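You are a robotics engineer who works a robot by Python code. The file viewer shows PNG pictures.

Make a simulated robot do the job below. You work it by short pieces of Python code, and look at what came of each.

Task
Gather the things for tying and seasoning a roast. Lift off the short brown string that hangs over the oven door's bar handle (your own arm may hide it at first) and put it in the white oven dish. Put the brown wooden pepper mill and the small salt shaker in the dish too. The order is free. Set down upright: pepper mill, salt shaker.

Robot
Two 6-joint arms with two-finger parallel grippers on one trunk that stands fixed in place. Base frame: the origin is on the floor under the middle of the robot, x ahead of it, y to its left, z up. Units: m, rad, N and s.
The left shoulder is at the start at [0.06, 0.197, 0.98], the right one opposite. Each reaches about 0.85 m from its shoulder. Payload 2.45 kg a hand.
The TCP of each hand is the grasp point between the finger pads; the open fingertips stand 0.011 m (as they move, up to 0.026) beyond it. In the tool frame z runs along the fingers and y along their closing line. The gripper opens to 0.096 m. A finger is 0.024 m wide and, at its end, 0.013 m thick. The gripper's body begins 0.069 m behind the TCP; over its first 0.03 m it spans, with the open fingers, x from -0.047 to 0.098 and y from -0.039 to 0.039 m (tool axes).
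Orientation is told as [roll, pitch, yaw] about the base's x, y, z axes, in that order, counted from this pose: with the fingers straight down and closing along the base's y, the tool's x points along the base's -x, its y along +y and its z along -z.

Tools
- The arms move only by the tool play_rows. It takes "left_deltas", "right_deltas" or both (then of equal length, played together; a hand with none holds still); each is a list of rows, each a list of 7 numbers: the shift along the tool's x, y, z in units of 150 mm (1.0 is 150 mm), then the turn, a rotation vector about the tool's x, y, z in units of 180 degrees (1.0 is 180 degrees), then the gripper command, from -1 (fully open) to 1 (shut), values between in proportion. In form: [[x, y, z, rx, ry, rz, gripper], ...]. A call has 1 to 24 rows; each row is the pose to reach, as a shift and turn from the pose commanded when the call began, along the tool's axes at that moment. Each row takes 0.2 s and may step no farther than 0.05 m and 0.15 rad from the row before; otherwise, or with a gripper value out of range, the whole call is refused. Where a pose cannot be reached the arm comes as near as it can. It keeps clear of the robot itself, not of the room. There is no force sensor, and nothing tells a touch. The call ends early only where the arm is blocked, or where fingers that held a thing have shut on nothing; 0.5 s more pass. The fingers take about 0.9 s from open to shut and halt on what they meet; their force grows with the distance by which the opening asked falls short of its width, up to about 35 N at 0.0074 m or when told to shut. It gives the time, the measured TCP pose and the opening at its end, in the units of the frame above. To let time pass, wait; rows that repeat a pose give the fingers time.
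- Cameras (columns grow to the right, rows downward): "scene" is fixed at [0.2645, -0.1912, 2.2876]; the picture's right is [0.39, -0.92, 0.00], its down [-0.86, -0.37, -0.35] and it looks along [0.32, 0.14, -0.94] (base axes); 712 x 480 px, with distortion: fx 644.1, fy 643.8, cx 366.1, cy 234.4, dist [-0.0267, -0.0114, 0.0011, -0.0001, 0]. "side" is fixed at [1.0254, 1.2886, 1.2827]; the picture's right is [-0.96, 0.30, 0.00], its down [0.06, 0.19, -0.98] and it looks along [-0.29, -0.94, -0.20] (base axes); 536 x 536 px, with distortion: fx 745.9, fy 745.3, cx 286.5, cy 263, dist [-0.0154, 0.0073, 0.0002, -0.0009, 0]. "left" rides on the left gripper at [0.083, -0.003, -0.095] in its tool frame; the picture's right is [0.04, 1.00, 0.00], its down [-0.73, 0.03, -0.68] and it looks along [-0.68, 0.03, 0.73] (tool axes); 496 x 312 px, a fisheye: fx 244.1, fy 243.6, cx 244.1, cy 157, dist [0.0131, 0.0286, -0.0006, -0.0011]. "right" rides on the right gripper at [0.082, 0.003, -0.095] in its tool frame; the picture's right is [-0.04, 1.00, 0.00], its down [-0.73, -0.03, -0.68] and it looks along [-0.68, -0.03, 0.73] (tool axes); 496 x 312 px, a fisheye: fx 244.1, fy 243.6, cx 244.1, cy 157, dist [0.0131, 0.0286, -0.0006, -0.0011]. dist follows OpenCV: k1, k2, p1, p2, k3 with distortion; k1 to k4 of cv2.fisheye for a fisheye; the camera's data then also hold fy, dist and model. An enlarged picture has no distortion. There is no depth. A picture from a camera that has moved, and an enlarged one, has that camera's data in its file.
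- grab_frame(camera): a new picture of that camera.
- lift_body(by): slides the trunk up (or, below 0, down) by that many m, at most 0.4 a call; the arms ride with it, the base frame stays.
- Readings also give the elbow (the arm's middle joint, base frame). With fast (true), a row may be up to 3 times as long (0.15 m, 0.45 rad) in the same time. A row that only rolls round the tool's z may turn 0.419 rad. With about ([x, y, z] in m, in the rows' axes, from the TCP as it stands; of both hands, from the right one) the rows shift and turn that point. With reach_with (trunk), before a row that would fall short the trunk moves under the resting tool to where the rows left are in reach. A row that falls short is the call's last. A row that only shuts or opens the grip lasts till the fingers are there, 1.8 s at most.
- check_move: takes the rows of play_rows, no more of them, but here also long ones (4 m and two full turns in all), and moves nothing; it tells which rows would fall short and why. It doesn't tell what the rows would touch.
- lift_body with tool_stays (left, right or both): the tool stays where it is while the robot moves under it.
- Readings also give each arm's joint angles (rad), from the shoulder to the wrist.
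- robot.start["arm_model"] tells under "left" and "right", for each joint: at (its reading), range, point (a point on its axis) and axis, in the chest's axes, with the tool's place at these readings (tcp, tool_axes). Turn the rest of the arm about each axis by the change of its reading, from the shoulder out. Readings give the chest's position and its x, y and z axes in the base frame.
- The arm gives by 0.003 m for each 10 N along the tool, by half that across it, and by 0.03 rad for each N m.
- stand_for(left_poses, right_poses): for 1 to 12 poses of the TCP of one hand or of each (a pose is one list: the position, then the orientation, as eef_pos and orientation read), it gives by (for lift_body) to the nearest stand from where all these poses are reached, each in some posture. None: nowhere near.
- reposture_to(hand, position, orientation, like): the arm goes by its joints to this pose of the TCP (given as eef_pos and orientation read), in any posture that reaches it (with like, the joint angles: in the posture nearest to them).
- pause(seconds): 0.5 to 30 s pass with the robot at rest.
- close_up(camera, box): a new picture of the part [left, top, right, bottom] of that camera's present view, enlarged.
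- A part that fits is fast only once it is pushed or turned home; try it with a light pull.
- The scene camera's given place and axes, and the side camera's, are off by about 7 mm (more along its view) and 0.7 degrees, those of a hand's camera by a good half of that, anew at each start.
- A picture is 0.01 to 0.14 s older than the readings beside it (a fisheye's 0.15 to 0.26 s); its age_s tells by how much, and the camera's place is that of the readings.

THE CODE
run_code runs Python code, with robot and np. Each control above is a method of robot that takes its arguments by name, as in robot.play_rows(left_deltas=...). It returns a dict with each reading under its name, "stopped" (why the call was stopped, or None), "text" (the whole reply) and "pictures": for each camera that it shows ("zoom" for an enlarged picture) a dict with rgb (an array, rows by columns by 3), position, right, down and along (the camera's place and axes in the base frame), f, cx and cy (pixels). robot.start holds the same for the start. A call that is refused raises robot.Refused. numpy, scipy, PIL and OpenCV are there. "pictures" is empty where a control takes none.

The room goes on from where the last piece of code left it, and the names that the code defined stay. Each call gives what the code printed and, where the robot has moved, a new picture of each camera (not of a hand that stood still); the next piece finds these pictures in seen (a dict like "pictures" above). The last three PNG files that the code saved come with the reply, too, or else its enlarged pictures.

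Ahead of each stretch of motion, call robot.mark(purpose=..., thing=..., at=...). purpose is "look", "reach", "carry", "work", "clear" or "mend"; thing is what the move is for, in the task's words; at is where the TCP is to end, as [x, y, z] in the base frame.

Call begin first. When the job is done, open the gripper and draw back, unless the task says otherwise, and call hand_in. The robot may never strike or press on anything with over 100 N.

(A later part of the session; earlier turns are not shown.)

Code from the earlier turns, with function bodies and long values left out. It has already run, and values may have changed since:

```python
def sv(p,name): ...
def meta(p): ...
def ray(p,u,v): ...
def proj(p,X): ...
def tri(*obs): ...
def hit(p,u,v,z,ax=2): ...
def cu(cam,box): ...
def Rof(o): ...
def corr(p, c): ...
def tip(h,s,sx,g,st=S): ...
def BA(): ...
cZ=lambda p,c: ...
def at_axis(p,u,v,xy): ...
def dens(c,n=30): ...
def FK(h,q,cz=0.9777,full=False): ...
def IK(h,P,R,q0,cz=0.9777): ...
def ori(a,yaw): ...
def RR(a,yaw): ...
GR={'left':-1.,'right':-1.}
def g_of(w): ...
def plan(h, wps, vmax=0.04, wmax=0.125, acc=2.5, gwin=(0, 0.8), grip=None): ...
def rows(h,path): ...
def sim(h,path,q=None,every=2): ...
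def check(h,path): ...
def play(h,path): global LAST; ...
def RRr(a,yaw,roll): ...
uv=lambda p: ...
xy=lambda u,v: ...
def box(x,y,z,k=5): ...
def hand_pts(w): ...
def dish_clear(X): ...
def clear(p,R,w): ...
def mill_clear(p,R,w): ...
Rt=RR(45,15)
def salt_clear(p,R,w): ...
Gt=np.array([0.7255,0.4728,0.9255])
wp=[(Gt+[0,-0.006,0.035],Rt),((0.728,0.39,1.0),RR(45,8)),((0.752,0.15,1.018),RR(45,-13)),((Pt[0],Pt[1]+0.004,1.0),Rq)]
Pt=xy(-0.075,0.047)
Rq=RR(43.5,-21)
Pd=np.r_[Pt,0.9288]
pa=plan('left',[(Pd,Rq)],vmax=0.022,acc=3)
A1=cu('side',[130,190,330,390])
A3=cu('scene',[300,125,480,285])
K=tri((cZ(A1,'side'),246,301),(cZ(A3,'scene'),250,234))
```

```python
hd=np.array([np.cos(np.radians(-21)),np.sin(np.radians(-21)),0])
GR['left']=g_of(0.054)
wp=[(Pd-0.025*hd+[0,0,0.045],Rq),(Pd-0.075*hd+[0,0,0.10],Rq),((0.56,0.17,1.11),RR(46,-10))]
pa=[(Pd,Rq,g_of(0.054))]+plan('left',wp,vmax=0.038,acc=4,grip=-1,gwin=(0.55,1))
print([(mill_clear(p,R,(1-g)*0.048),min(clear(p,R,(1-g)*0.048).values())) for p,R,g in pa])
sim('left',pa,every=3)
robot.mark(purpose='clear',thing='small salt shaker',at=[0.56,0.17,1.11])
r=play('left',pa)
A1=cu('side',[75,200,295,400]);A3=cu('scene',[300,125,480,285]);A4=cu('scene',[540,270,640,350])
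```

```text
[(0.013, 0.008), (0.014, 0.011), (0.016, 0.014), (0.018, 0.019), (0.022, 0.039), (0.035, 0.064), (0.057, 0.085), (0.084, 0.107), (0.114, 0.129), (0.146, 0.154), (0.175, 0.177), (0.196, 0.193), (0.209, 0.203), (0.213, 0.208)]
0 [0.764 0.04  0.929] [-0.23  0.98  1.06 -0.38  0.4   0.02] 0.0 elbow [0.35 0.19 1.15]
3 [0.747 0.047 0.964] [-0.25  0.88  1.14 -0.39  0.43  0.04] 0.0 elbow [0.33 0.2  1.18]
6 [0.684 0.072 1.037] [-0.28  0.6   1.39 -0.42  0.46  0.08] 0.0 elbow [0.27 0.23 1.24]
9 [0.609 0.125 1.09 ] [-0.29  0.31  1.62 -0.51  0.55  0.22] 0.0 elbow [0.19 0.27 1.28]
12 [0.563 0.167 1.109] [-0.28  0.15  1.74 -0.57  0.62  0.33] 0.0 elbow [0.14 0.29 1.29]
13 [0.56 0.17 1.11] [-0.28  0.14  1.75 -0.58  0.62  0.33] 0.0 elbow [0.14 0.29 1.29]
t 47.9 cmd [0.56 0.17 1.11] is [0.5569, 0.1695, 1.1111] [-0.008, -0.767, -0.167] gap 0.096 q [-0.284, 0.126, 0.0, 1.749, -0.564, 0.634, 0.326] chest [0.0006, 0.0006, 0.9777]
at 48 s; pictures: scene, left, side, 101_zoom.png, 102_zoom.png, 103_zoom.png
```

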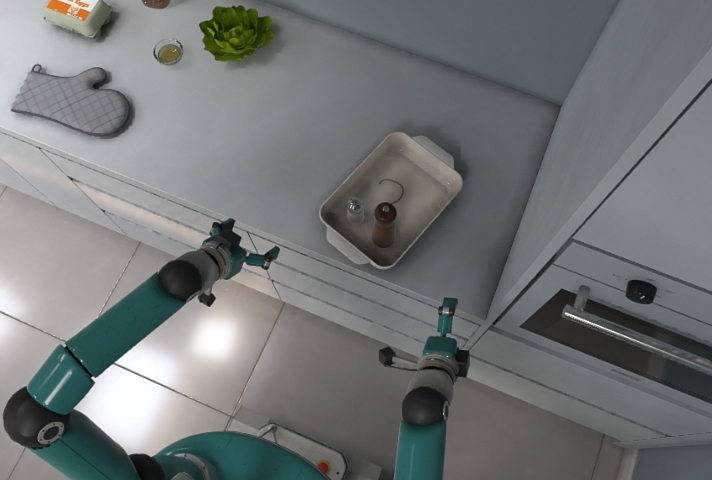

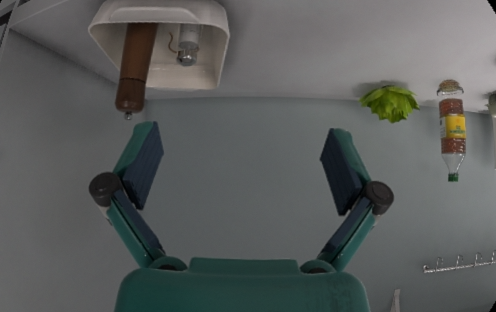

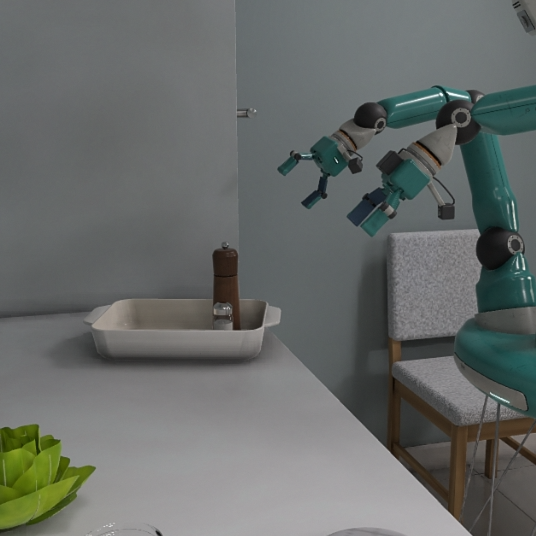

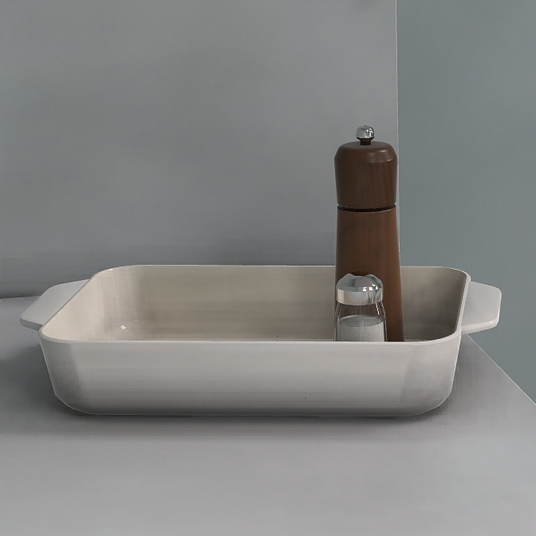

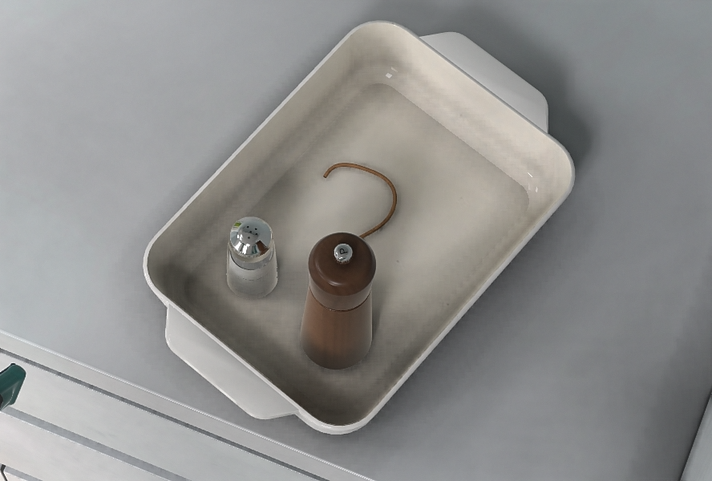

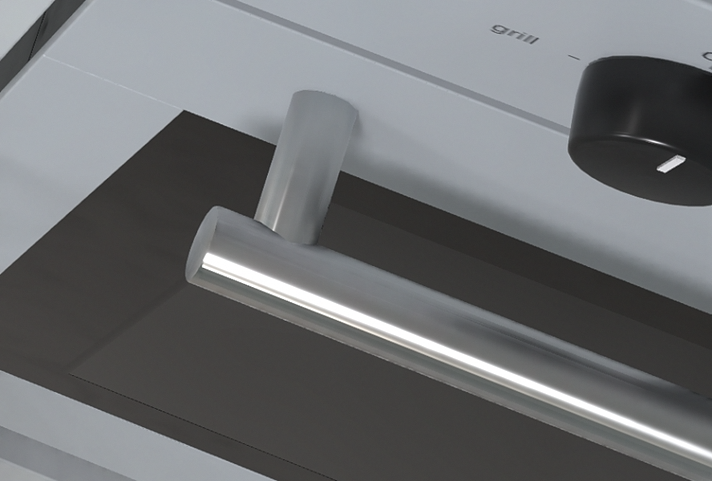

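Request:
hand_in()

```text
Handed in.
```

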